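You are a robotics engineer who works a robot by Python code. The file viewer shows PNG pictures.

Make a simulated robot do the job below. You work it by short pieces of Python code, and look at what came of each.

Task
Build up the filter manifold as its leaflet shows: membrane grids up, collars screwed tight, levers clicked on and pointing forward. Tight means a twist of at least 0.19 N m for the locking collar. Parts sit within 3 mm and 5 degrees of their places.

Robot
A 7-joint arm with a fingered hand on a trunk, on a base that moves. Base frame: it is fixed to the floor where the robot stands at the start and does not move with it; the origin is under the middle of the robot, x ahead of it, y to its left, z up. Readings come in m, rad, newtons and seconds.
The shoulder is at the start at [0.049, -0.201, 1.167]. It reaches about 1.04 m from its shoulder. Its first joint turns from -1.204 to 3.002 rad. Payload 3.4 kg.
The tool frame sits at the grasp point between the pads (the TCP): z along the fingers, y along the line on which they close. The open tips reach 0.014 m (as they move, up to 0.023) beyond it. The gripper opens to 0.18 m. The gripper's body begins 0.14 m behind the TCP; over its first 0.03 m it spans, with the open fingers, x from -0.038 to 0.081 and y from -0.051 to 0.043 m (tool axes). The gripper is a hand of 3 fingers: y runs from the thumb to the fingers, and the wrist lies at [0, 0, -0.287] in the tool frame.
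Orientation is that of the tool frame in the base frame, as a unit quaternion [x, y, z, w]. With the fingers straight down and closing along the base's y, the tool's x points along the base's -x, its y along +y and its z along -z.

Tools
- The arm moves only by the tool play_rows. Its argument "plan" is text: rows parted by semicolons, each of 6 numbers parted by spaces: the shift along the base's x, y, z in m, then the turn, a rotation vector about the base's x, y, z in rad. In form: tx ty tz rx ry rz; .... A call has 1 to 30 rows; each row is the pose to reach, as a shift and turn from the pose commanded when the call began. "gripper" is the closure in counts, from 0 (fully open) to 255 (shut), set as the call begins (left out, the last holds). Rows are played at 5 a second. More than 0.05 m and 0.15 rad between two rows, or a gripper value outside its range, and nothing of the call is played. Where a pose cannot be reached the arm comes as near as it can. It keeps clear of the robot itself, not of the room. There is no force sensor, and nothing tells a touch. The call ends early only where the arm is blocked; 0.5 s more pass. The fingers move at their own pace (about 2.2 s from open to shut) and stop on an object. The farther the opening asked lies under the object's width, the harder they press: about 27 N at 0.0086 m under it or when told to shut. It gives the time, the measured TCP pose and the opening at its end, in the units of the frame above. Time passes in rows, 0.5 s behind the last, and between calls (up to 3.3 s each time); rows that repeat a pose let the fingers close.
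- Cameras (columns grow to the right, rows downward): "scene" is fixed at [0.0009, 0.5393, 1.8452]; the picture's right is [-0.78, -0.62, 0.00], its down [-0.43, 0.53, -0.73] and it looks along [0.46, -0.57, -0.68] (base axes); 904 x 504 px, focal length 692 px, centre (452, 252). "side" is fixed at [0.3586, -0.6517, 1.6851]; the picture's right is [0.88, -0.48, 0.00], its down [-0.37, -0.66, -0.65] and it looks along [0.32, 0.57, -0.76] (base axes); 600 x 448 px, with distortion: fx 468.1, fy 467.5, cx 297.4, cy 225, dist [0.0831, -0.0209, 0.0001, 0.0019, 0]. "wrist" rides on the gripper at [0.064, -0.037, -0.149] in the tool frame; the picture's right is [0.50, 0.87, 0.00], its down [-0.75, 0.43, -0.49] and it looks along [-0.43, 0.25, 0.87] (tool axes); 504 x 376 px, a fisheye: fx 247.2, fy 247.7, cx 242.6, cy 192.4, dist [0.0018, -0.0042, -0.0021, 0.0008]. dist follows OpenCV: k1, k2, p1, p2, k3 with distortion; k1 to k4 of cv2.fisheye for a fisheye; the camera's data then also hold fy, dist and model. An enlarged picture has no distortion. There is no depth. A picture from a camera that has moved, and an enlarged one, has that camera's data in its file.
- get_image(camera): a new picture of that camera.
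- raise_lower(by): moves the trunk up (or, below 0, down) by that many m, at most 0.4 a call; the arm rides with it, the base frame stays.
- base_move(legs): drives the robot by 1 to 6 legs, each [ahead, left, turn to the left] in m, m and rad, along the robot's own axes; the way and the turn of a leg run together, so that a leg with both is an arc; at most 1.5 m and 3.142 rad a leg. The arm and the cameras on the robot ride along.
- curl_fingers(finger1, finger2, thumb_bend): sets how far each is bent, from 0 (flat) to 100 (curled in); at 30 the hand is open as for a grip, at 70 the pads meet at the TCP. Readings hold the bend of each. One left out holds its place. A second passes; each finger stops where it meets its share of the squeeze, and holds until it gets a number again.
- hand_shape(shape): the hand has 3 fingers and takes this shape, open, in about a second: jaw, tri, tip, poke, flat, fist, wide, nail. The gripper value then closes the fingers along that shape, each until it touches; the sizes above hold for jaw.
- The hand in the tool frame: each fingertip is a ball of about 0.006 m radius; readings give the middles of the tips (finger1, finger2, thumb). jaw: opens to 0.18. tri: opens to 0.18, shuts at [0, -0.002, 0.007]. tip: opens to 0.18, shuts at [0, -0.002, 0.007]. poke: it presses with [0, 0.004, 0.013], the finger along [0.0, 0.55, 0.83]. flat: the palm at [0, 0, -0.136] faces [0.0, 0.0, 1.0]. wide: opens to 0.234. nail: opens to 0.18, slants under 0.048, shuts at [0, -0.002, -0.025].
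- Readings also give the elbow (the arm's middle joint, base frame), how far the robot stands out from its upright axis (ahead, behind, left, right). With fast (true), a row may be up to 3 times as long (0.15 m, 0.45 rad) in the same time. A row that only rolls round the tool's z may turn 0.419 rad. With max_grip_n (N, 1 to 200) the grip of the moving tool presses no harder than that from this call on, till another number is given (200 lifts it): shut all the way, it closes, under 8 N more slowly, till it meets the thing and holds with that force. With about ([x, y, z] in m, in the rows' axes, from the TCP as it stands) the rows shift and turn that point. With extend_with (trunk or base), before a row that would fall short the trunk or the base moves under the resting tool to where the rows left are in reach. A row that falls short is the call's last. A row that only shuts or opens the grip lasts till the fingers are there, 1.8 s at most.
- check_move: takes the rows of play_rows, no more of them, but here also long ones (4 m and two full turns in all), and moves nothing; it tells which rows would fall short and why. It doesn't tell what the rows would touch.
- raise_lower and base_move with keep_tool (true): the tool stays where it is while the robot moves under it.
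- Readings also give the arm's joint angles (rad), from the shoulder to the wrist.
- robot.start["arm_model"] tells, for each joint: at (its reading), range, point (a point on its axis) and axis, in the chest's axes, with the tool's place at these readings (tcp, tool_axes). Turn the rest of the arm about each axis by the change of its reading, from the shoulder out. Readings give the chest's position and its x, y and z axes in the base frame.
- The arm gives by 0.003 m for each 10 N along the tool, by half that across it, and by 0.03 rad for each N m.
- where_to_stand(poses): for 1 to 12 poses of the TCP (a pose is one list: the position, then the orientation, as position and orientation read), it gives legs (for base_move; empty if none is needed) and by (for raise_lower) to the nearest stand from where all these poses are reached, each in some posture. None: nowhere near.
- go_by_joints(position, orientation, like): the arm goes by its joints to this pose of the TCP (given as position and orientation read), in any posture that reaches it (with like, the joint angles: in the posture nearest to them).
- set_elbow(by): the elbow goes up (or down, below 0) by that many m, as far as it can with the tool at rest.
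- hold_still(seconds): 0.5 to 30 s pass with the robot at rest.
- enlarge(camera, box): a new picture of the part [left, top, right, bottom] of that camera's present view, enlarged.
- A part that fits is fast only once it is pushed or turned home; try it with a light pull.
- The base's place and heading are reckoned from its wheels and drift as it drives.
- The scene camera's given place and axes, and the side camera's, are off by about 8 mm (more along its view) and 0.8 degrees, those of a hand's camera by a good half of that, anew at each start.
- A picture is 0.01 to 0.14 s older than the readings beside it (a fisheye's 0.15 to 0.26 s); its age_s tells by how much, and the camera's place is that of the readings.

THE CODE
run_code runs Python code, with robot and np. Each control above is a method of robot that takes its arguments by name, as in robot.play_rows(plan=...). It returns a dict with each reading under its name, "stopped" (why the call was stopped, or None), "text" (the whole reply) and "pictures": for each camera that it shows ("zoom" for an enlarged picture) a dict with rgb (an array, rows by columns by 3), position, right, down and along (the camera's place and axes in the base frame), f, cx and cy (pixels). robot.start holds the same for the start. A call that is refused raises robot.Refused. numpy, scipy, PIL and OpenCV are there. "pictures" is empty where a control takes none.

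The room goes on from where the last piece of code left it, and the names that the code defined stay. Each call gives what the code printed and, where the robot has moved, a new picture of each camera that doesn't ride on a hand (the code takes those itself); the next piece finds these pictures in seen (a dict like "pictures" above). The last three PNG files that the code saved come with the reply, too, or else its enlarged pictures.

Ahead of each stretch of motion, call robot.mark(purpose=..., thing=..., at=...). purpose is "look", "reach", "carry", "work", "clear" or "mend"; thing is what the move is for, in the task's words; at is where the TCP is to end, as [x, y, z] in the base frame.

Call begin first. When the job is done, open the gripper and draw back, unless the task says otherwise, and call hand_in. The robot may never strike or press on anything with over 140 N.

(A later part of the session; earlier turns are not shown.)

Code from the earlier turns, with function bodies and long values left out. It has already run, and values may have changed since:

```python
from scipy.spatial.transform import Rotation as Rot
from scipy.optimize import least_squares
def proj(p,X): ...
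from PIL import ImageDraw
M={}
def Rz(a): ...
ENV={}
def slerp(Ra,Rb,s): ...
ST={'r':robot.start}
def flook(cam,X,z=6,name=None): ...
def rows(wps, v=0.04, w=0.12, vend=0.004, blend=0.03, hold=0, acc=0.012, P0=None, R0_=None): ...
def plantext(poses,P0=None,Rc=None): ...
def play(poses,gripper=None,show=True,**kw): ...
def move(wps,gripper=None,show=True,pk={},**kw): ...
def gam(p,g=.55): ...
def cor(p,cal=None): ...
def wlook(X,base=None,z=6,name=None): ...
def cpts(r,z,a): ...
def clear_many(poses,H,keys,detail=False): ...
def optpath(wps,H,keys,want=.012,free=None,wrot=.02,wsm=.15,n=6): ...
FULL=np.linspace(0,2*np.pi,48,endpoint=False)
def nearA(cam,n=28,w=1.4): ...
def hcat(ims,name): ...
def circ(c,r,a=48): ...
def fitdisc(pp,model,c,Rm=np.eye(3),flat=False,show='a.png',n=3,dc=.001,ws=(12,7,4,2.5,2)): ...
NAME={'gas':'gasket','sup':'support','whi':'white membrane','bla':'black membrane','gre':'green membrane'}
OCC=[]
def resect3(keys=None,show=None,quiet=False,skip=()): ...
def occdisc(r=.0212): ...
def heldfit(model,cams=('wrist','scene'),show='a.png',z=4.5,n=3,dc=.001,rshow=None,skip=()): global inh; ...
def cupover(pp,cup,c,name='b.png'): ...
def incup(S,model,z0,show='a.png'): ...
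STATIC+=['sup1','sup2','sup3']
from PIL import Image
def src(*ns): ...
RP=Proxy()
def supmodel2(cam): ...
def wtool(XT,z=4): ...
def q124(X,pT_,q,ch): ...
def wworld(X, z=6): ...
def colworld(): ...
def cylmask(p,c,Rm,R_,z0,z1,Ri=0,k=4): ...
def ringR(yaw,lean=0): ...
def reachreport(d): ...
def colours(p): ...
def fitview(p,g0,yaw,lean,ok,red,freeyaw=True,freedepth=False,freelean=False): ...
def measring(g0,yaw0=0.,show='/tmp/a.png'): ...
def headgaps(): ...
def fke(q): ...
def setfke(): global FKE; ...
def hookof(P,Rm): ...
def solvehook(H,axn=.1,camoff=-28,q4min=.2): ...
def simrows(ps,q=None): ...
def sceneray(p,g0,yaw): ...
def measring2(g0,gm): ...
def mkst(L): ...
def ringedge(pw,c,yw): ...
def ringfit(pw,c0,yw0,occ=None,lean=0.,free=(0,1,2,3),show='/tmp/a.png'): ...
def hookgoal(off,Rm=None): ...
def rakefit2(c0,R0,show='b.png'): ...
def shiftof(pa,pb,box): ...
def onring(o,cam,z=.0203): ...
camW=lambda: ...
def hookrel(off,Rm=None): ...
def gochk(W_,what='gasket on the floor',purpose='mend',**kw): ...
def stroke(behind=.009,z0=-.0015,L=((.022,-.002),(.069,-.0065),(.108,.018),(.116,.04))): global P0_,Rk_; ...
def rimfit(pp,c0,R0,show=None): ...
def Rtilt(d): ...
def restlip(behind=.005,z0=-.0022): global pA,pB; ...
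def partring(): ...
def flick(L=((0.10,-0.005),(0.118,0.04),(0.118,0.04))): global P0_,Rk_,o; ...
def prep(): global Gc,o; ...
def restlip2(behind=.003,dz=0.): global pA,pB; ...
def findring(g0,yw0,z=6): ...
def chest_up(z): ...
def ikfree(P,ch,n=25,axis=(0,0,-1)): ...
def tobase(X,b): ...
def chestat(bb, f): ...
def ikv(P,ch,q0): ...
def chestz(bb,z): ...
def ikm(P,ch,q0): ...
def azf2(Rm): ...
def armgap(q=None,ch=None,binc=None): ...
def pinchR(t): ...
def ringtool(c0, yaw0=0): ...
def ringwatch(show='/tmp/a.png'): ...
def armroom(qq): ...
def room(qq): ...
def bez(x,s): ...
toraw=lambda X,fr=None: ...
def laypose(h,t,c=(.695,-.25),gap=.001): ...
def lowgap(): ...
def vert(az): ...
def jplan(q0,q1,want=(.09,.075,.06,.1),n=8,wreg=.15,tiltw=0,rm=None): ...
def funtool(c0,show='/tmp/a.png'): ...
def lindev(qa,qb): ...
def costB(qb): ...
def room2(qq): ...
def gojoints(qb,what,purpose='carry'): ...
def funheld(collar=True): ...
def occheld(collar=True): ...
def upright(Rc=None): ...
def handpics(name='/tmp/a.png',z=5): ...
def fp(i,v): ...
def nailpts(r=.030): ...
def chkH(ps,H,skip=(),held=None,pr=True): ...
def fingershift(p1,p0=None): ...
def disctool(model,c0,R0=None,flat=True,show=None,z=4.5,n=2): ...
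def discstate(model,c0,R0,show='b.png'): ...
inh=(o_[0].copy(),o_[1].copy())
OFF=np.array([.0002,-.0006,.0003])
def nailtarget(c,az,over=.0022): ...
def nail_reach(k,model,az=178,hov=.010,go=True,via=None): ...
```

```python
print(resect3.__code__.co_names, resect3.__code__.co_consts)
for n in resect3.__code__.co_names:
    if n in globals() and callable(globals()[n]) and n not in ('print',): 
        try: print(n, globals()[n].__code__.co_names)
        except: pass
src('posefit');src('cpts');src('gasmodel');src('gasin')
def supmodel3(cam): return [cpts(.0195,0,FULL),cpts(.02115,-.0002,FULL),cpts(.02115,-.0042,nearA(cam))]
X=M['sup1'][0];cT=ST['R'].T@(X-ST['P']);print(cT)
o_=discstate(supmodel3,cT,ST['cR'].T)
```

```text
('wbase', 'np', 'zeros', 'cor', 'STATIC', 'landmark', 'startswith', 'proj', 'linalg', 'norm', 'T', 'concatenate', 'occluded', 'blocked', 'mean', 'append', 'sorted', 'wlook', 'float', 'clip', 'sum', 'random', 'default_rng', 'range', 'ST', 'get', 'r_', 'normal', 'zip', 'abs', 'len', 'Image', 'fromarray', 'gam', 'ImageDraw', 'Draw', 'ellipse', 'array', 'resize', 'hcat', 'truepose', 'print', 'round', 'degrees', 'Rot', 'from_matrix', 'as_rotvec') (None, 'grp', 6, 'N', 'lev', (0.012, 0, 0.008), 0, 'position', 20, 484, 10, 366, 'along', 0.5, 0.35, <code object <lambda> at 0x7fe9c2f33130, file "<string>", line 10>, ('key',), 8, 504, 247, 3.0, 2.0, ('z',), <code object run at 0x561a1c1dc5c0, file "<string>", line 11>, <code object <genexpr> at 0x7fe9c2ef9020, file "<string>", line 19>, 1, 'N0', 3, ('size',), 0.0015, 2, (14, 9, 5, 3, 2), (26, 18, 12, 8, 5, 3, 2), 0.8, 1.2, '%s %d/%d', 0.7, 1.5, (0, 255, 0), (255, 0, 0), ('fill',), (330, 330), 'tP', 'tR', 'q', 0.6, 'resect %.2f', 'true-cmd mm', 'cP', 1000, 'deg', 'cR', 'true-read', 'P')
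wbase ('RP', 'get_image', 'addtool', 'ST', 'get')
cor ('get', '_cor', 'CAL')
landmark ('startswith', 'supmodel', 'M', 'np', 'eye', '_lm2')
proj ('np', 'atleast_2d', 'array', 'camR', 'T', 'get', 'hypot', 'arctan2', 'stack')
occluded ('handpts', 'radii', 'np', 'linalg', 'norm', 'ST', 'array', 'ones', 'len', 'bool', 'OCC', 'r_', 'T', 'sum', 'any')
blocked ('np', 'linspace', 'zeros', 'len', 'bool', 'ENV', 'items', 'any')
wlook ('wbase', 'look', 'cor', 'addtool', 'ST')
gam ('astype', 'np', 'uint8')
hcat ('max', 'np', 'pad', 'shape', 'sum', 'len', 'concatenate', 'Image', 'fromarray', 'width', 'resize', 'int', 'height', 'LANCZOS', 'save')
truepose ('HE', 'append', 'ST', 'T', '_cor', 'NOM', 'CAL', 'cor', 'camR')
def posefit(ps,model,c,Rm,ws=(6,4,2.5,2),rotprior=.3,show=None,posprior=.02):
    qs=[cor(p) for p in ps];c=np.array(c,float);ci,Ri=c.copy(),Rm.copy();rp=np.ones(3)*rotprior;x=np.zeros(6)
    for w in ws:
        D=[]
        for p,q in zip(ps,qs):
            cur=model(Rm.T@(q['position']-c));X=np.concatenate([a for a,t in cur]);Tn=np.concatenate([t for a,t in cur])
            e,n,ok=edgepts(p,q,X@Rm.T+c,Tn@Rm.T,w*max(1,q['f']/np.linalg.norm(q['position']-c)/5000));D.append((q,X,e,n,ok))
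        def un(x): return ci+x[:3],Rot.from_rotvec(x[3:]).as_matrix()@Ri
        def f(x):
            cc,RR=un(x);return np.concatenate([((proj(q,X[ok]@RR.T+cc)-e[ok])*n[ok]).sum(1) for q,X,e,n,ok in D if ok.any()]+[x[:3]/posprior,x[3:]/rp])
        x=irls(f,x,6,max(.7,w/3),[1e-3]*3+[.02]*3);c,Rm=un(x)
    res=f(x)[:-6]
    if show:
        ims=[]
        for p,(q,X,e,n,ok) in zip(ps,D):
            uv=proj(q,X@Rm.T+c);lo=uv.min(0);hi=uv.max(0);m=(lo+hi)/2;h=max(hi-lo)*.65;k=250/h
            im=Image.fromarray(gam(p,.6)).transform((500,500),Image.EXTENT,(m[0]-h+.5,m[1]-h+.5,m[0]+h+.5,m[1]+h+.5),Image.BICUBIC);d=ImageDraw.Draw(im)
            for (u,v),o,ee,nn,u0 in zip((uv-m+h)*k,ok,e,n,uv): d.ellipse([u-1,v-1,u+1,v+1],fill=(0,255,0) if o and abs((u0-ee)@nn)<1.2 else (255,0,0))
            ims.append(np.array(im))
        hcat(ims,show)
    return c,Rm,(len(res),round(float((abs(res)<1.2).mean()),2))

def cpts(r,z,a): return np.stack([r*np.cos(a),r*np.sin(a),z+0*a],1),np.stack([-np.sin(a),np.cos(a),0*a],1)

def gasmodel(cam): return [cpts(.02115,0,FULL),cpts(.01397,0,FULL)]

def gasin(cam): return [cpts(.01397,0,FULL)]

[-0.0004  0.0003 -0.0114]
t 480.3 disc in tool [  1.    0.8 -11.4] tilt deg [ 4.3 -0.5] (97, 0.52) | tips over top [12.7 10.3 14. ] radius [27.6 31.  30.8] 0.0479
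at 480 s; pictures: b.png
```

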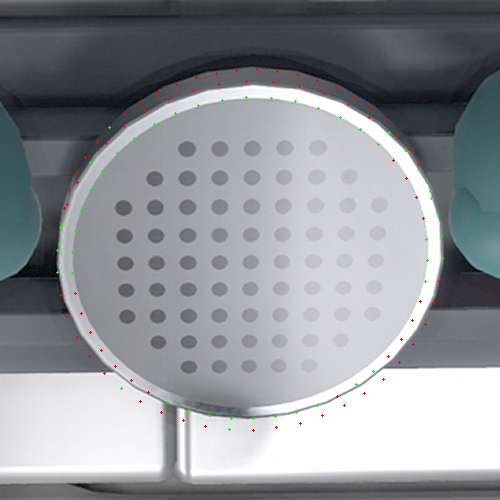

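```python
import cv2
from scipy import ndimage as ndi
GRID=np.array([(i,j) for i in range(-4,5) for j in range(-4,5) if i*i+j*j<=20.5]);print(len(GRID))
PITCH=[.00358]
def rayplane(q,uv,c,Rm):
    d=np.array([unproj_dir(q,u) for u in uv]);n=Rm[:,2];t=((c-q['position'])@n)/(d@n);return (q['position']+d*t[:,None]-c)@Rm
def unproj_dir(q,u):
    return np.array(q['right'])*(u[0]-q['cx'])/q['f']+np.array(q['down'])*(u[1]-q['cy'])/q['f']+np.array(q['along'])
def finddots(p,q,c,Rm):
    g=p['rgb'].astype(float).mean(2);s=q['f']/np.linalg.norm(q['position']-c)*.001  # px per mm
    g=ndi.gaussian_filter(g,s*.12);bg=ndi.grey_closing(g,size=(int(s*2.8)|1,)*2);d=(bg-g)/(bg+10)
    poly=proj(q,circ(np.zeros(3),.0215,32)@Rm.T+c);mask=np.zeros(g.shape,np.uint8);cv2.fillPoly(mask,[poly.round().astype(np.int32)],1)
    loc=ndi.maximum_filter(d,size=int(s*2.5)|1);lab,n=ndi.label((d>.5*loc)&(d>.04)&(mask>0));out=[]
    for i,sl in enumerate(ndi.find_objects(lab)):
        m=lab[sl]==i+1;a=m.sum()/s/s;h,w=m.shape
        if .9<a<4 and max(h,w)/s<2.7 and min(h,w)/s>.8 and m.mean()>.6:
            y,x=np.nonzero(m);out.append((x.mean()+sl[1].start,y.mean()+sl[0].start))
    return np.array(out)
def dotfit(pp,c,Rm,flat=False,show='b.png',pitchfree=False,raw=False):
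    c=np.array(c,float);qs=[p if raw else cor(p) for p in pp];D=[];yaw=None
    for p,q in zip(pp,qs):
        uv=finddots(p,q,c,Rm)
        if len(uv)<12: print('few dots',p.get('cam'),len(uv));continue
        L=rayplane(q,uv,c,Rm)[:,:2];dv=L[:,None]-L[None];dd=np.linalg.norm(dv,axis=2);m=(dd>PITCH[0]*.8)&(dd<PITCH[0]*1.2)
        a=np.angle(np.exp(4j*np.arctan2(dv[m][:,1],dv[m][:,0])).mean())/4
        if yaw is None: yaw=a
        a=a+np.round((yaw-a)/(np.pi/2))*np.pi/2
        U=L@np.array([[np.cos(a),-np.sin(a)],[np.sin(a),np.cos(a)]])/np.median(dd[m]);ph=np.angle(np.exp(2j*np.pi*U).mean(0))/(2*np.pi);I=np.round(U-ph);good=np.abs(U-ph-I).max(1)<.3
        sc=[((((I[good]-[i,j])**2).sum(1)<=20.5).sum()-.3*np.hypot(i+ph[0],j+ph[1]),i,j) for i in(-1,0,1) for j in(-1,0,1)];_,i,j=max(sc);I=I-[i,j];good&=(I**2).sum(1)<=20.5
        D.append((p,q,uv[good],I[good]))
    R1=Rm@Rz(np.degrees(yaw))
    def un(x): return c+x[:3],Rot.from_rotvec(x[3:6]).as_matrix()@R1
    def f(x):
        cc,RR=un(x);r=[(proj(q,np.c_[I*(PITCH[0]+x[6]),np.zeros(len(I))]@RR.T+cc)-uv).ravel() for p,q,uv,I in D]
        ax=R1[:,2];t=x[3:6]-ax*(ax@x[3:6]);return np.concatenate(r+[t/(1e-5 if flat else 1),[x[6]/(1 if pitchfree else 1e-8)]])
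    x=least_squares(f,np.zeros(7),loss='soft_l1',x_scale=[1e-3]*3+[.02]*3+[1e-5]).x;cc,RR=un(x);res=f(x)[:-4]
    if show:
        ims=[]
        for p,q,uv,I in D:
            u=proj(q,np.r_[np.c_[GRID*PITCH[0],np.zeros(len(GRID))],circ(np.zeros(3),.02115,48)]@RR.T+cc);lo=u.min(0);hi=u.max(0);m=(lo+hi)/2;h=max(hi-lo)*.65;k=250/h
            im=Image.fromarray(gam(p,.8)).transform((500,500),Image.EXTENT,(m[0]-h+.5,m[1]-h+.5,m[0]+h+.5,m[1]+h+.5),Image.BICUBIC);d=ImageDraw.Draw(im)
            for a,b in (u-m+h)*k: d.ellipse([a-1,b-1,a+1,b+1],fill=(0,255,0))
            ims.append(np.array(im))
        hcat(ims,show)
    return cc,RR,([len(d[2]) for d in D],round(float(np.sqrt((res**2).mean())),2),round((PITCH[0]+x[6])*1000,4))
# pitch from the scene camera at the known height
for k in ('sup2','sup3'):
    X=M[k][0];p=flook('scene',X);q=cor(p);uv=finddots(p,q,X,np.eye(3));L=rayplane(q,uv,X,np.eye(3))[:,:2]
    print(k,len(uv),L.mean(0)*1000,np.sqrt(((L-L.mean(0))**2).sum(1).mean()/(GRID**2).sum(1).mean())*1000)
p=wtool(cT,4.5);o_=dotfit([p],cT,ST['cR'].T);print((o_[0]*1000).round(2),np.degrees((ST['cR']@o_[1])[:2,2]).round(1),o_[2])
```

```text
69
sup2 70 [0.0789 0.25  ] 3.4843685274665197
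sup3 71 [ 0.1305 -0.2695] 3.5347640855336318
[-1.27  2.47 -5.58] [-0.1 -0.4] ([69], 0.12, np.float64(3.58))
at 480 s; pictures: b.png
```

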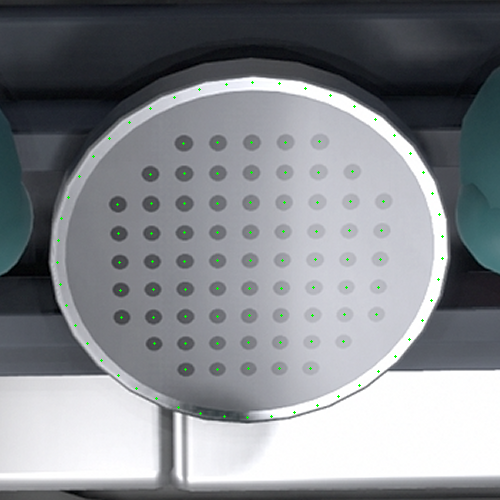

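```python
for k in ('sup1','sup2','sup3'):
    X=M[k][0];p=flook('scene',X);q=cor(p);c,R_,s=dotfit([p],X,np.eye(3),flat=True,show=None);C=q['position']
    lam=(X[2]-C[2])/(c[2]-C[2]);print(k,s,'pitch',PITCH[0]*lam*1000,'xy moved',((C+(c-C)*lam-X)*1000).round(2))
```

```text
sup1 ([69], 0.09, np.float64(3.58)) pitch 3.4379666587886337 xy moved [ 0.   -0.05  0.  ]
sup2 ([69], 0.1, np.float64(3.58)) pitch 3.4360794298126076 xy moved [ 0.02 -0.03  0.  ]
sup3 ([69], 0.1, np.float64(3.58)) pitch 3.435295260522681 xy moved [-0.02 -0.    0.  ]
at 480 s; pictures: 2513_zoom.png, 2514_zoom.png, 2515_zoom.png
```

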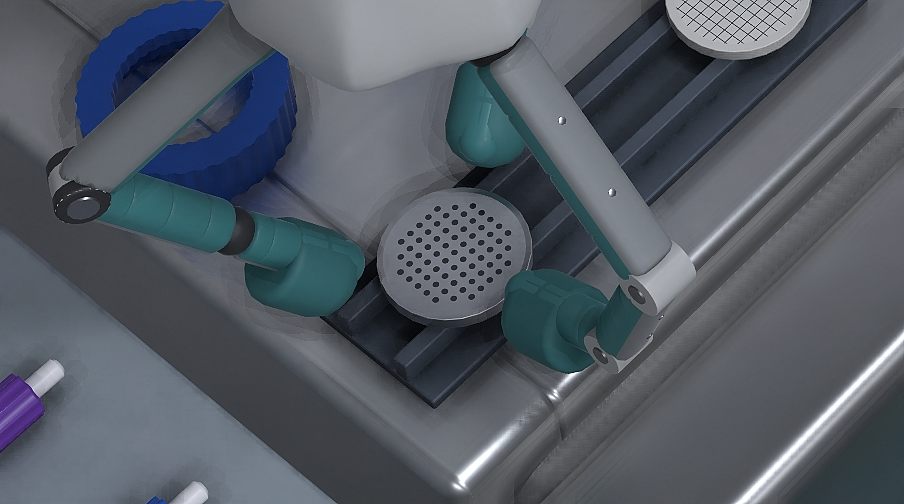

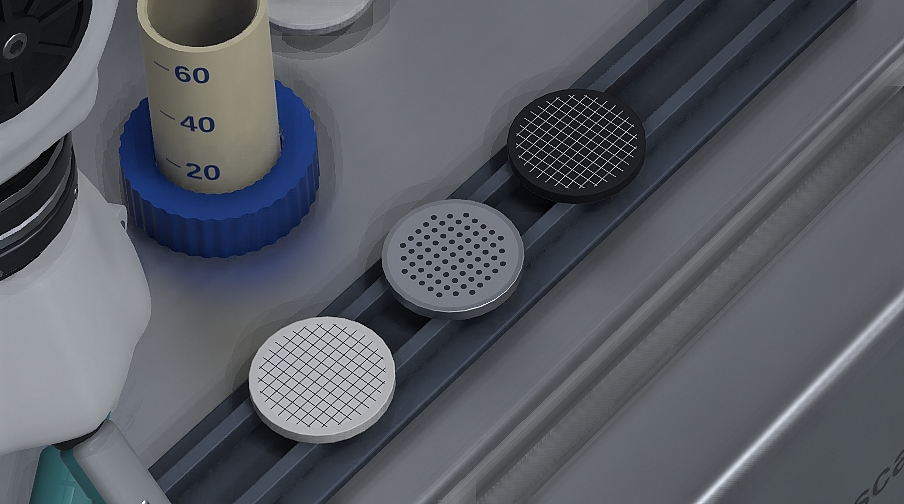

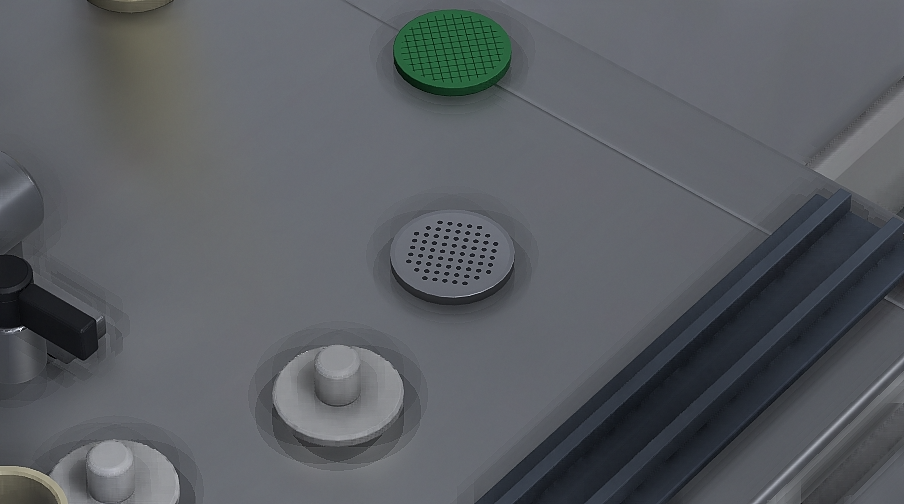

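```python
PITCH[0]=.0034365
def tstate(k,c0=None,R0=None,show='b.png',flat=False):
    # disc k in the tool frame
    global o_
    if c0 is None: c0=ST['R'].T@(M[k][0]-ST['P']) if k in ENV else o_[0]
    R0=ST['cR'].T if R0 is None else R0
    if k.startswith('sup'): o=dotfit([wtool(c0,4.5)],c0,R0,flat=flat,show=show)
    else: o=disctool(MEM[k],c0,R0,flat=flat,show=show,n=3)
    T=np.array(ST['r']['fingertips']);L=(T-o[0])@o[1];o_=o
    print('t',ST['r']['t'],'disc in tool',(o[0]*1000).round(1),'tilt deg',np.degrees((ST['cR']@o[1])[:2,2]).round(1),o[2],'| tips over top',(L[:,2]*1000).round(1),'radius',(np.hypot(L[:,0],L[:,1])*1000).round(1),ST['r']['opening']);return o
MEM={}
o=tstate('sup1')
```

```text
t 480.3 disc in tool [  1.5   0.6 -11.4] tilt deg [-0.1 -0.4] ([69], 0.12, np.float64(3.4365)) | tips over top [11.6 12.7 13. ] radius [27.7 30.6 31.1] 0.0479
at 480 s; pictures: b.png
```

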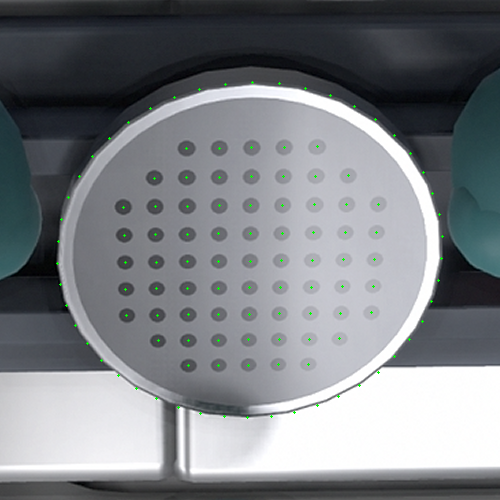

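```python
def nail_down(k,zt=-.023,xy=(-.0002,-.0003)):
    e=ST['cR']@(o_[0]-np.array([*xy,zt]));Pg=ST['cP']+e
    w=([(Pg+[0,0,.004],ST['cR'])] if e[2]<-.007 else [])+[(Pg,ST['cR'])]
    move(w,v=.006,acc=.004,vend=.002,blend=.003,hold=2)
    return tstate(k,np.array([*xy,zt]))
o=nail_down('sup1')
```

```text
t 481.7 stop None P [0.5278 0.1248 0.8453] open 0.048 bend [63.0, 64.0, 48.0] q [2.06, -0.1, -2.09, 1.58, -1.12, 1.05, 0.45] | err mm [ 0.1 -0.4  2.4] deg [-0.08  0.14 -0.26]
t 481.7 disc in tool [ -0.7  -0.  -22.9] tilt deg [-0.1 -0.4] ([69], 0.11, np.float64(3.4365)) | tips over top [0.2 1.3 1.5] radius [29.9 29.  30.4] 0.048
at 482 s; pictures: scene, side, b.png
```

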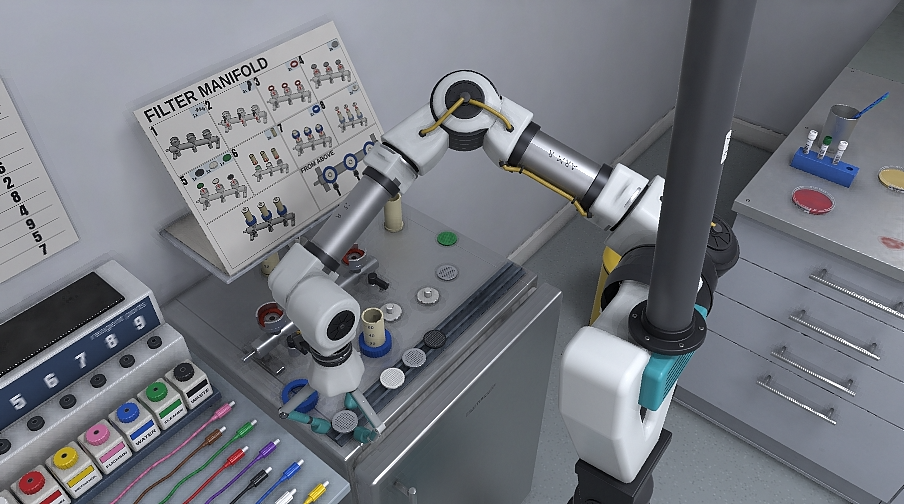

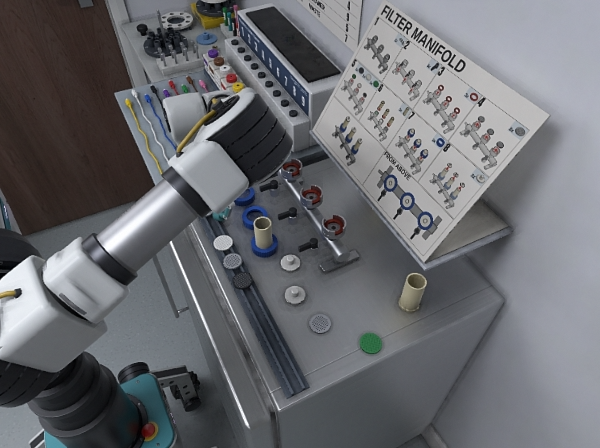

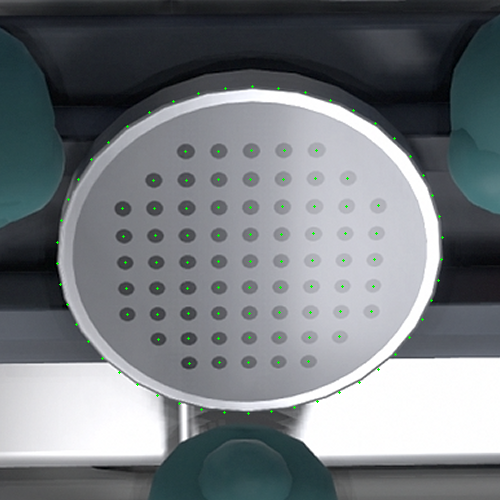

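```python
Pn=ST['cP']+[0,0,.0006]
play([(Pn,ST['cR'])]*2,gripper=255,max_grip_n=5)
print(ST['r']['fingertips'])
o=tstate('sup1',o_[0])
```

```text
t 482.8 stop None P [0.5287 0.1248 0.8455] open 0.0367 bend [67.0, 67.0, 48.0] q [2.06, -0.1, -2.09, 1.58, -1.12, 1.06, 0.44] | err mm [ 1.  -0.4  2. ] deg [-0.15  0.28 -0.26]
[[0.0209, 0.013, -0.0252], [-0.0213, 0.0122, -0.0252], [-0.0002, -0.0223, -0.0274]]
t 482.8 disc in tool [ -1.1   0.9 -22.1] tilt deg [-0.1 -0.4] ([69], 0.13, np.float64(3.4365)) | tips over top [3.2 3.1 5.2] radius [25.1 23.1 23.3] 0.0367
at 483 s; pictures: scene, side, b.png
```

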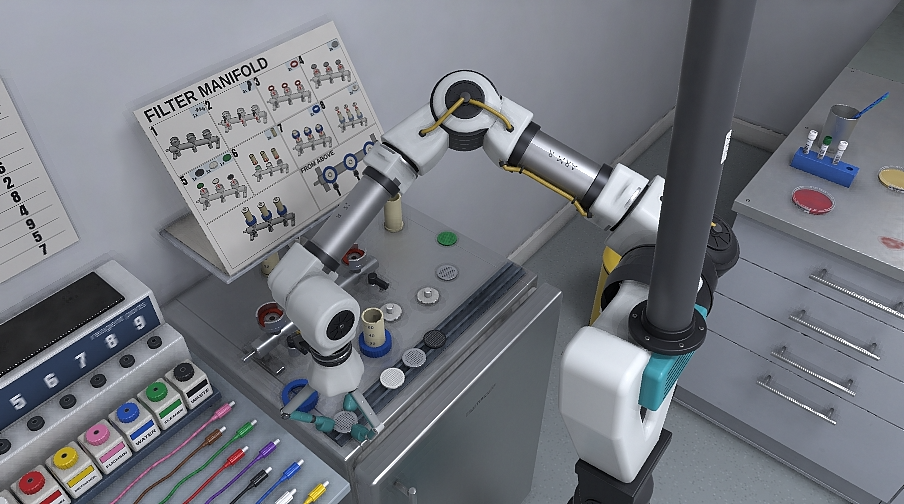

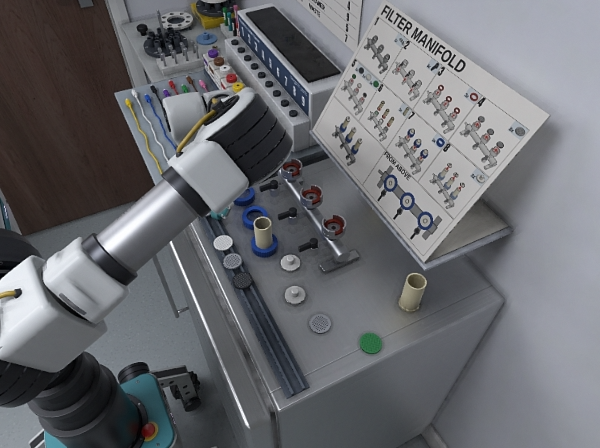

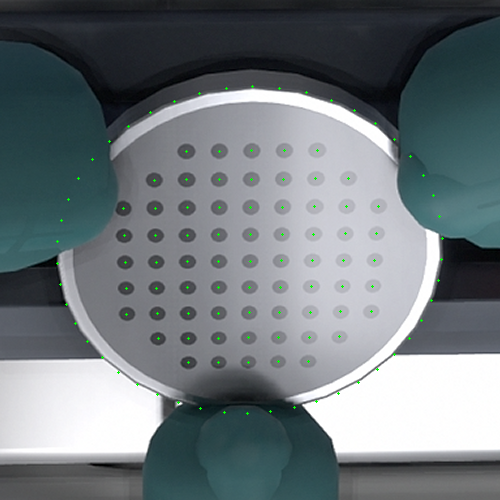

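```python
def nail_lift(k,S,h=(.004,.012,.012)):
    P0=ST['cP'].copy();R0_=ST['cR'].copy()
    RP.mark(purpose='carry',thing=NAME[k[:3]]+' into cup '+S,at=[float(v) for v in M['cup'+S][0]+[0,0,-.017]])
    play([(P0+[0,0,z],R0_) for z in h]);return tstate(k,o_[0],o_[1])
o=nail_lift('sup1','L')
```

```text
t 483.7 stop None P [0.529  0.1234 0.857 ] open 0.035 bend [67.0, 67.0, 48.0] q [2.08, -0.09, -2.08, 1.59, -1.11, 1.07, 0.44] | err mm [ 1.3 -1.8  1.5] deg [-0.19  0.18 -0.26]
t 483.7 disc in tool [ -1.3  -0.1 -21.6] tilt deg [0.8 0.4] ([68], 0.17, np.float64(3.4365)) | tips over top [3.7 3.5 3.6] radius [25.7 24.3 22. ] 0.035
at 484 s; pictures: scene, side, b.png
```

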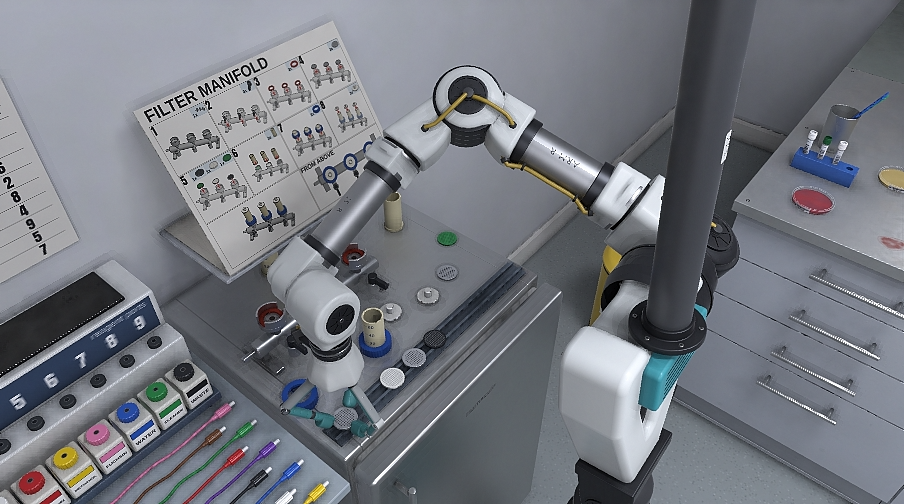

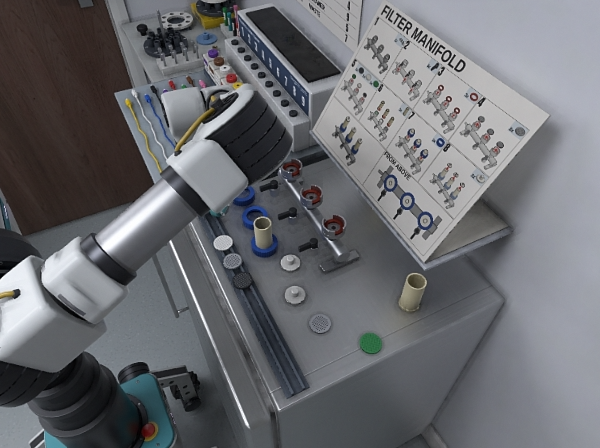

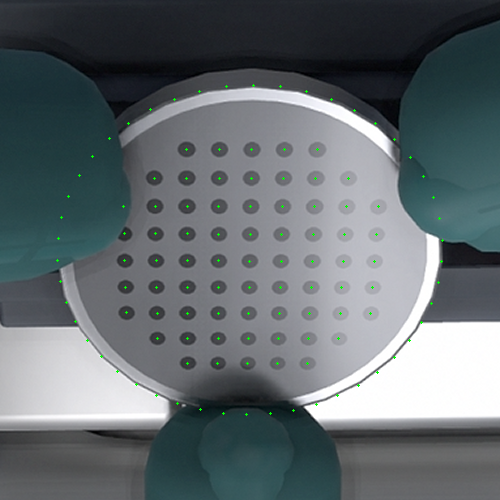

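```python
def nail_held(k,S,show='a.png'):
    global inh
    o=tstate(k,o_[0],o_[1],show=None);inh=(o[0].copy(),o[1].copy());occdisc();cup=M['cup'+S][0]
    if k.startswith('sup'):
        resect3();c0=ST['tP']+ST['tR']@inh[0];R0_=ST['tR']@inh[1];pp=[wlook(c0,z=4.5),flook('scene',c0)]
        c,Rm,s=dotfit(pp,c0,R0_,show=show);print('wrist only',((c0-cup)*1000).round(1),s,'tilt',np.degrees(Rm[:2,2]).round(1))
    else: c,Rm,pp=heldfit(MEM[k],n=2,dc=.0006,show=show)
    print('to cup mm',((c-cup)*1000).round(1));cupover(pp,cup,c);return c
def nail_carry(k,S,az=177,hov=.0095,go=True,via=None):
    global inh
    if k in STATIC: STATIC.remove(k)
    ENV.pop(k,None);inh=(o_[0].copy(),o_[1].copy())
    held=(np.r_[circ(inh[0]+[0,0,.002],.019,16),[inh[0]+[0,0,.002]]],np.ones(17)*.0022);H=nailpts(.0235);H=(np.r_[H[0],held[0]],np.r_[H[1],held[1]],H[2]+['held']*17)
    cup=M['cup'+S][0];Rt=upright(vert(az));Pt=cup+[0,0,hov]-Rt@inh[0]-OFF;P0=ST['cP'];R0_=ST['cR']
    dirn=(Pt-P0)*[1,1,0];L=np.linalg.norm(dirn);dirn/=L
    w=([(P0+[0,0,.016],R0_),(np.array([*(P0+dirn*L*.3)[:2],P0[2]+.075]),slerp(R0_,Rt,.5)),(np.array([*(Pt-dirn*.06)[:2],Pt[2]+.016]),Rt)] if via is None else via)+[(Pt+[0,0,.01]-dirn*.004,Rt),(Pt,Rt)]
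    w=optpath(w,H,[n for n in ENV if n not in ('wall','table','rail')],want=.02,free=list(range(1,len(w)-2)),n=4)
    ps_=rows(w,v=.032,acc=.008,hold=2);m=chkH(ps_,H,skip=('table',))
    r=RP.check_move(plan=plantext(ps_))['text'].split('\n')[0];print(r)
    if go and m[0]>2 and r.startswith('every'):
        RP.mark(purpose='carry',thing=NAME[k[:3]]+' into cup '+S,at=[float(v) for v in Pt-[0,0,.005]]);play(ps_);return nail_held(k,S)
c=nail_carry('sup1','L')
```

```text
16 rail f2c | 28 rail f2c | 39 rail held | 48 col1 f2c | 37 levL f0c | 31 levL held | 38 levL held | 21 cupL held | 17 cupL held | 16 cupL f2c | 14 cupL f2c | 7 cupL f2c | 4 cupL f2c | 4 cupL f2c | 4 cupL f2c
every row is in reach
t 486.7 stop None P [0.74   0.0793 0.9396] open 0.0351 bend [67.0, 67.0, 48.0] q [2.0, -0.03, -2.06, 0.99, -1.02, 1.36, -0.12] | err mm [ 2.7 -2.   0.6] deg [ 0.08 -0.15  0.27]
t 486.7 disc in tool [ -1.2   0.  -21.7] tilt deg [-0.3 -0.3] ([68], 0.21, np.float64(3.4365)) | tips over top [3.6 3.5 3.4] radius [25.7 24.2 22.1] 0.0351
resect 0.67 ['cupR 59/68', 'cupM 25/38', 'cupL 19/31', 'white 45/48', 'sup3 33/34', 'lid2 0/29', 'sup2 2/25'] true-cmd mm [-0.  -0.2  0.9] deg [-0.02  0.07  0.32] true-read [-2.7  1.8  0.3]
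wrist only [-0.2  0.2 10.2] ([68, 66], 0.81, np.float64(3.4365)) tilt [-0.1 -0.1]
to cup mm [-0.3  0.3  9.9]
at 487 s; pictures: scene, side, a.png, b.png
```

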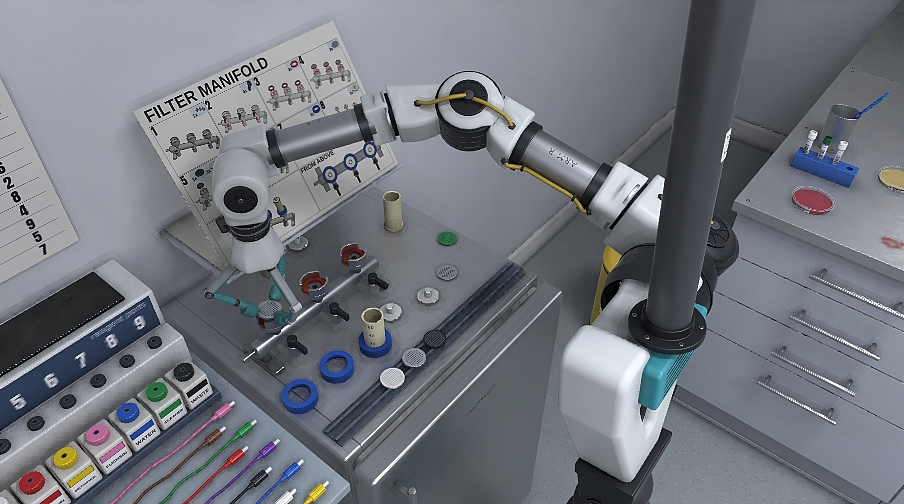

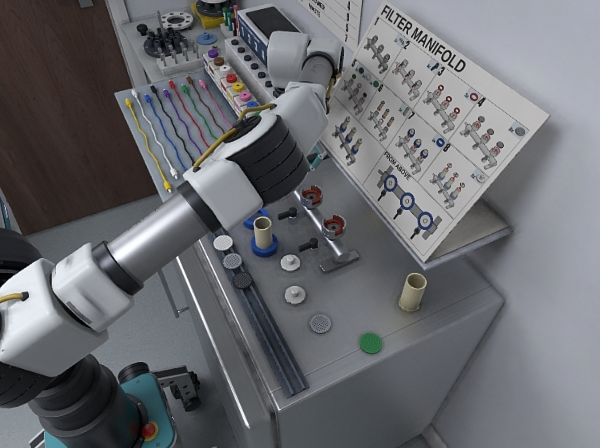

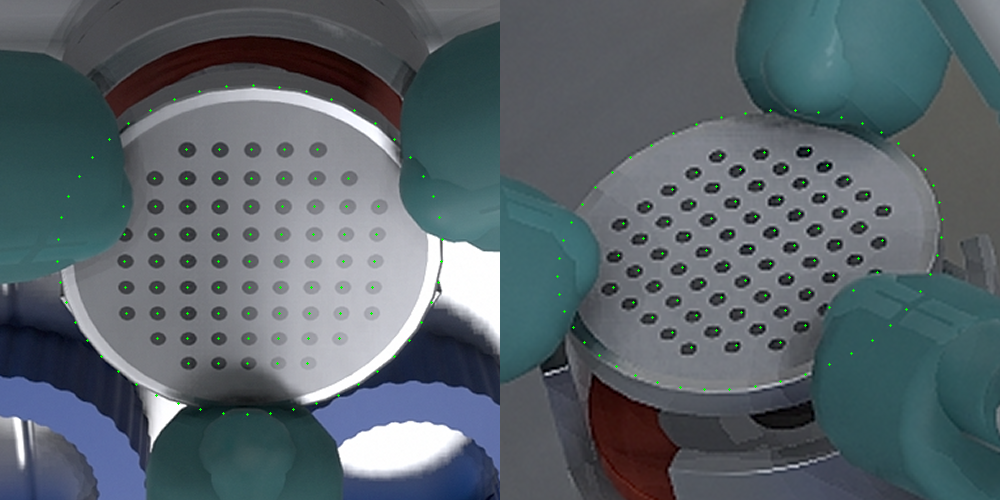

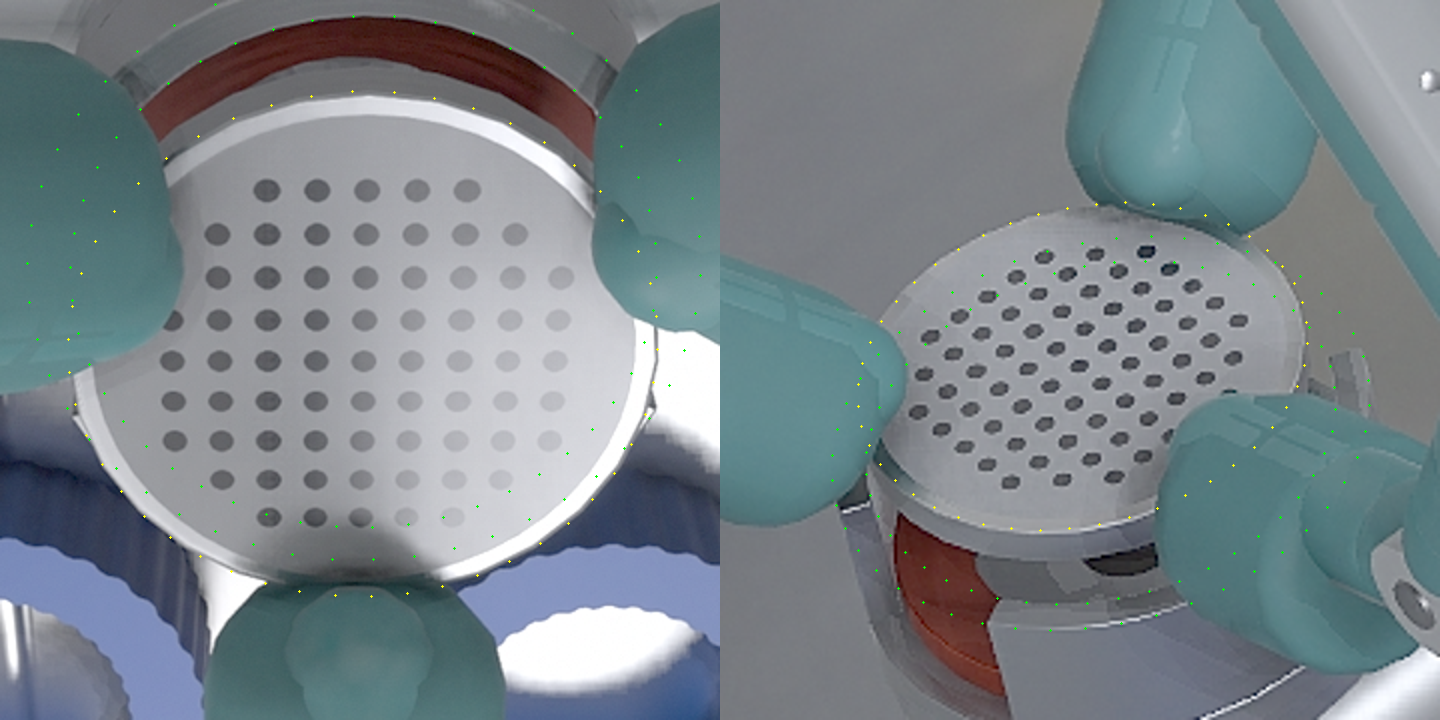

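```python
def nail_set(k,S,c,zt=.0037,aim=(0,0)):
    cup=M['cup'+S][0];e=cup+[aim[0],aim[1],zt]-c
    move([(ST['cP']+e,ST['cR'])],v=.003,acc=.003,vend=.002,hold=2);return nail_held(k,S)
def nail_open(k,S,z0):
    RP.mark(purpose='clear',thing=NAME[k[:3]]+' in cup '+S,at=[float(v) for v in ST['cP']])
    play([(ST['cP'],ST['cR'])],gripper=187);OCC[:]=[];cup=M['cup'+S][0]
    if k.startswith('sup'):
        resect3();c0=cup+[0,0,z0];c,Rm,s=dotfit([wlook(c0,z=4.5),flook('scene',c0)],c0,np.eye(3),show='c.png');print('in cup',S,((c-cup)*1000).round(1),'tilt',np.degrees(Rm[:2,2]).round(1),s)
    else: incup(S,MEM[k],z0,show='c.png')
c=nail_set('sup1','L',c)
cup=M['cupL'][0]
if np.hypot(*(c-cup)[:2])<.0008 and (c-cup)[2]<.0052: nail_open('sup1','L',-.0076)
```

```text
t 488.0 stop None P [0.7382 0.0801 0.9335] open 0.0351 bend [67.0, 67.0, 48.0] q [2.0, -0.02, -2.06, 1.0, -1.03, 1.35, -0.11] | err mm [ 0.6 -0.9  0.7] deg [ 0.08 -0.15  0.27]
t 488.0 disc in tool [ -1.3   0.  -21.6] tilt deg [-0.3 -0.3] ([68], 0.21, np.float64(3.4365)) | tips over top [3.6 3.6 3.4] radius [25.7 24.2 22.2] 0.0351
resect 0.56 ['cupL 18/51', 'cupR 55/68', 'cupM 12/34', 'white 47/48', 'lid2 0/37', 'sup3 31/35', 'sup2 3/25'] true-cmd mm [ 1.2 -0.6  0.4] deg [ 0.02 -0.06  0.28] true-read [ 0.7  0.3 -0.4]
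wrist only [ 1.3 -0.5  3.4] ([67, 67], 0.24, np.float64(3.4365)) tilt [-0.1 -0.2]
to cup mm [ 0.9 -0.5  2.8]
at 488 s; pictures: scene, side, a.png, b.png
```

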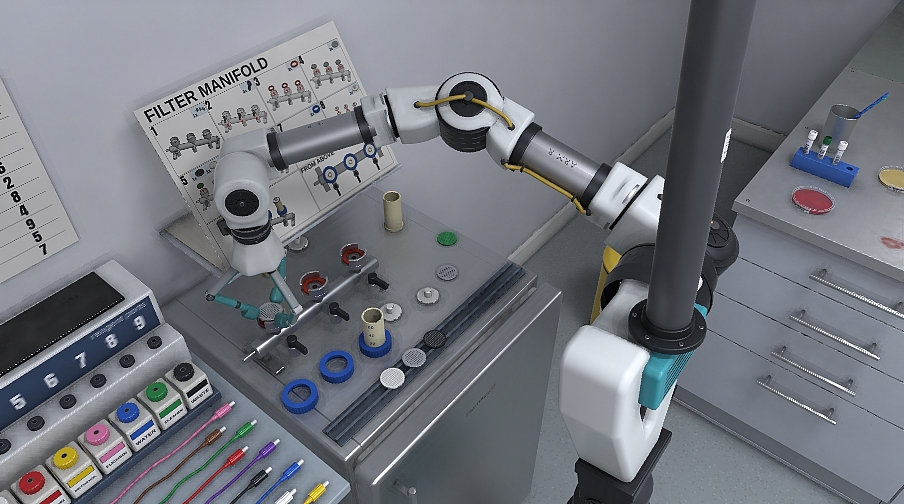

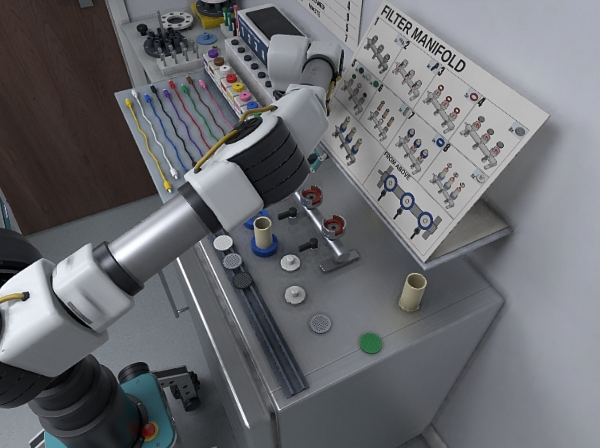

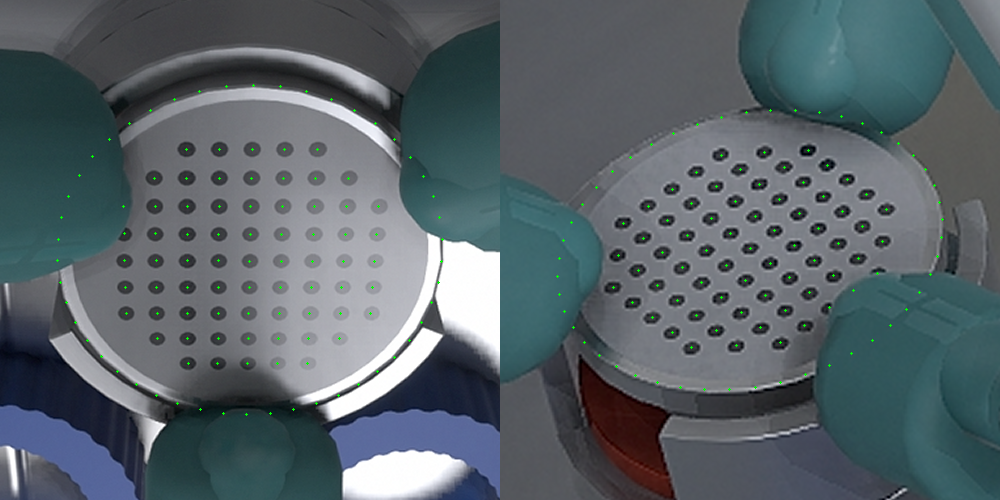

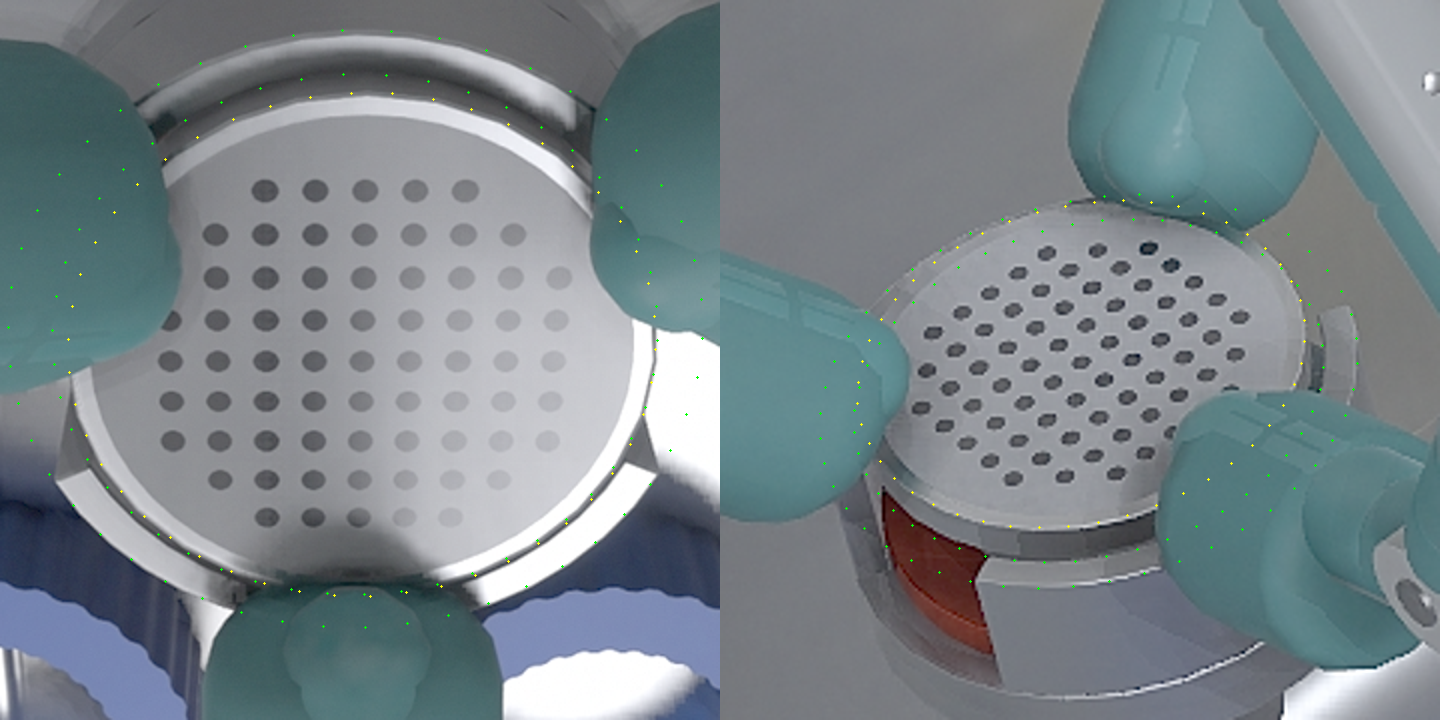

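```python
nail_open('sup1','L',-.0076)
```

```text
t 489.2 stop None P [0.7382 0.08   0.9338] open 0.0475 bend [64.0, 64.0, 48.0] q [2.0, -0.02, -2.06, 1.0, -1.03, 1.35, -0.11] | err mm [ 0.6 -1.   1. ] deg [ 0.08 -0.15  0.27]
resect 0.51 ['cupL 33/68', 'cupR 50/68', 'cupM 8/35', 'white 48/48', 'sup3 19/35', 'lid2 0/30', 'sup2 1/25'] true-cmd mm [ 0.5 -0.7  0.3] deg [ 0.01 -0.04  0.24] true-read [-0.   0.3 -0.7]
in cup L [ 0.4 -0.4 -7.8] tilt [ 0.3 -0. ] ([68, 64], 0.19, np.float64(3.4365))
at 489 s; pictures: scene, side, c.png
```

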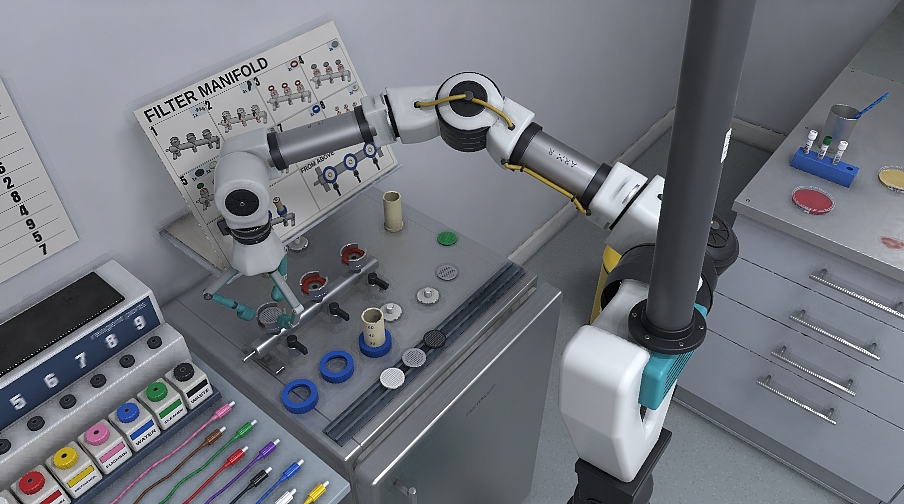

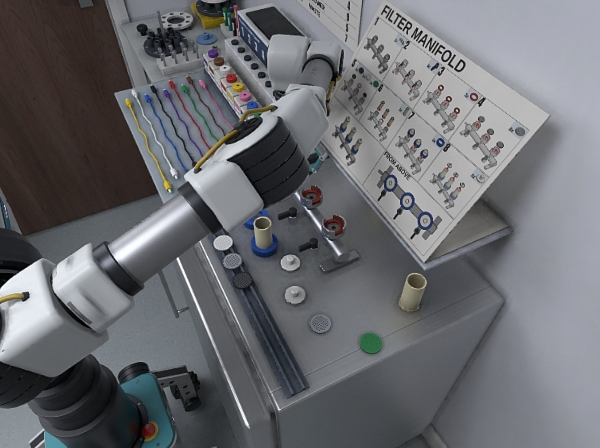

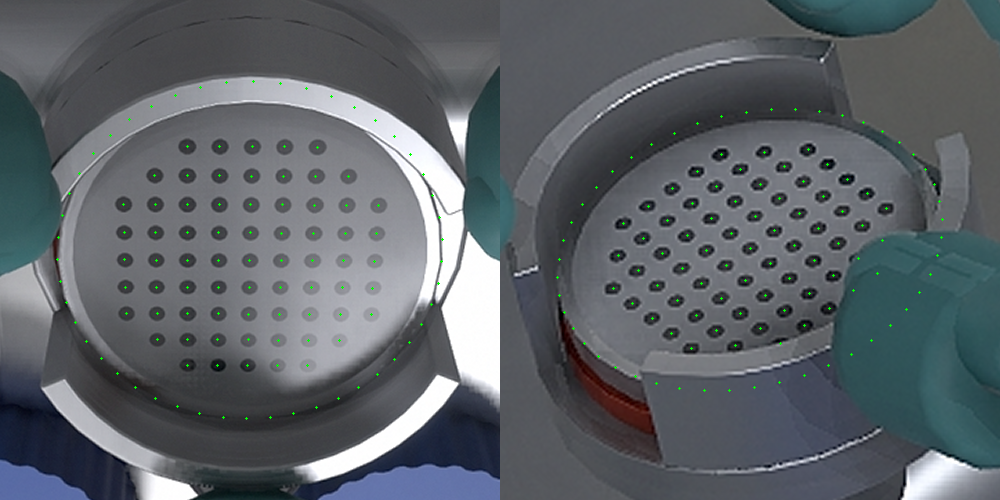

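```python
def nail_reach(k,az=178,hov=.010,go=True,via=None):
    Pg,Rg=nailtarget(M[k][0],az);P0=ST['cP'];R0_=ST['cR']
    dirn=(Pg-P0)*[1,1,0];L=np.linalg.norm(dirn);dirn/=L;H=Pg-OFF+[0,0,hov]
    w=[(P0+[-.004,0,.014],R0_),(np.array([*(P0+dirn*L*.5)[:2],P0[2]+.006]),slerp(R0_,Rg,.5)),(H-dirn*.012+[0,0,.04],Rg),(H,Rg)] if via is None else via+[(H,Rg)]
    w=optpath(w,nailpts(.030),[n for n in ENV if n not in ('wall',)],want=.022,free=list(range(1,len(w)-1)),n=4)
    ps_=rows(w,v=.04,hold=1);m=chkH(ps_,nailpts(.030))
    r=RP.check_move(plan=plantext(ps_))['text'].split('\n')[0];print(r)
    if go and m[0]>3 and r.startswith('every'):
        RP.mark(purpose='reach',thing=NAME[k[:3]],at=[float(v) for v in Pg]);play(ps_);return tstate(k)
    print(np.round([p for p,_ in w],3))
o=nail_reach('sup2',go=False)
Pg,Rg=nailtarget(M['sup2'][0],178)
o=nail_reach('sup2',go=False,via=[(ST['cP']+[-.004,0,.014],ST['cR']),(np.array([.60,.03,.955]),Rg),(np.array([.53,-.035,.93]),Rg),(Pg+[0,0,.04],Rg)])
```

```text
8 cupL f2c | 14 cupL f2c | 20 cupL f2c | 43 cupM f0c | 45 fun1 f0c | 27 fun1 f0c | 14 fun1 f0c | 21 fun1 f0c | 31 sup2 f1c | 17 sup2 f1c | 10 sup2 f1c | 7 sup2 f2c | 7 sup2 f2c
every row is in reach
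[[ 0.734  0.081  0.947]
 [ 0.638  0.033  0.96 ]
 [ 0.561 -0.01   0.927]
 [ 0.521 -0.044  0.854]]
8 cupL f2c | 17 cupL f2c | 26 cupL f2c | 48 cupL f2c | 52 fun1 f0c | 37 fun1 f0c | 18 fun1 f0c | 21 fun1 f0c | 32 fun1 f2c | 18 sup2 f1c | 10 sup2 f1c | 7 sup2 f2c | 7 sup2 f2c
every row is in reach
[[ 0.734  0.081  0.947]
 [ 0.666  0.045  0.967]
 [ 0.604  0.012  0.96 ]
 [ 0.555 -0.019  0.922]
 [ 0.521 -0.044  0.854]]
at 489 s; pictures: scene, side
```

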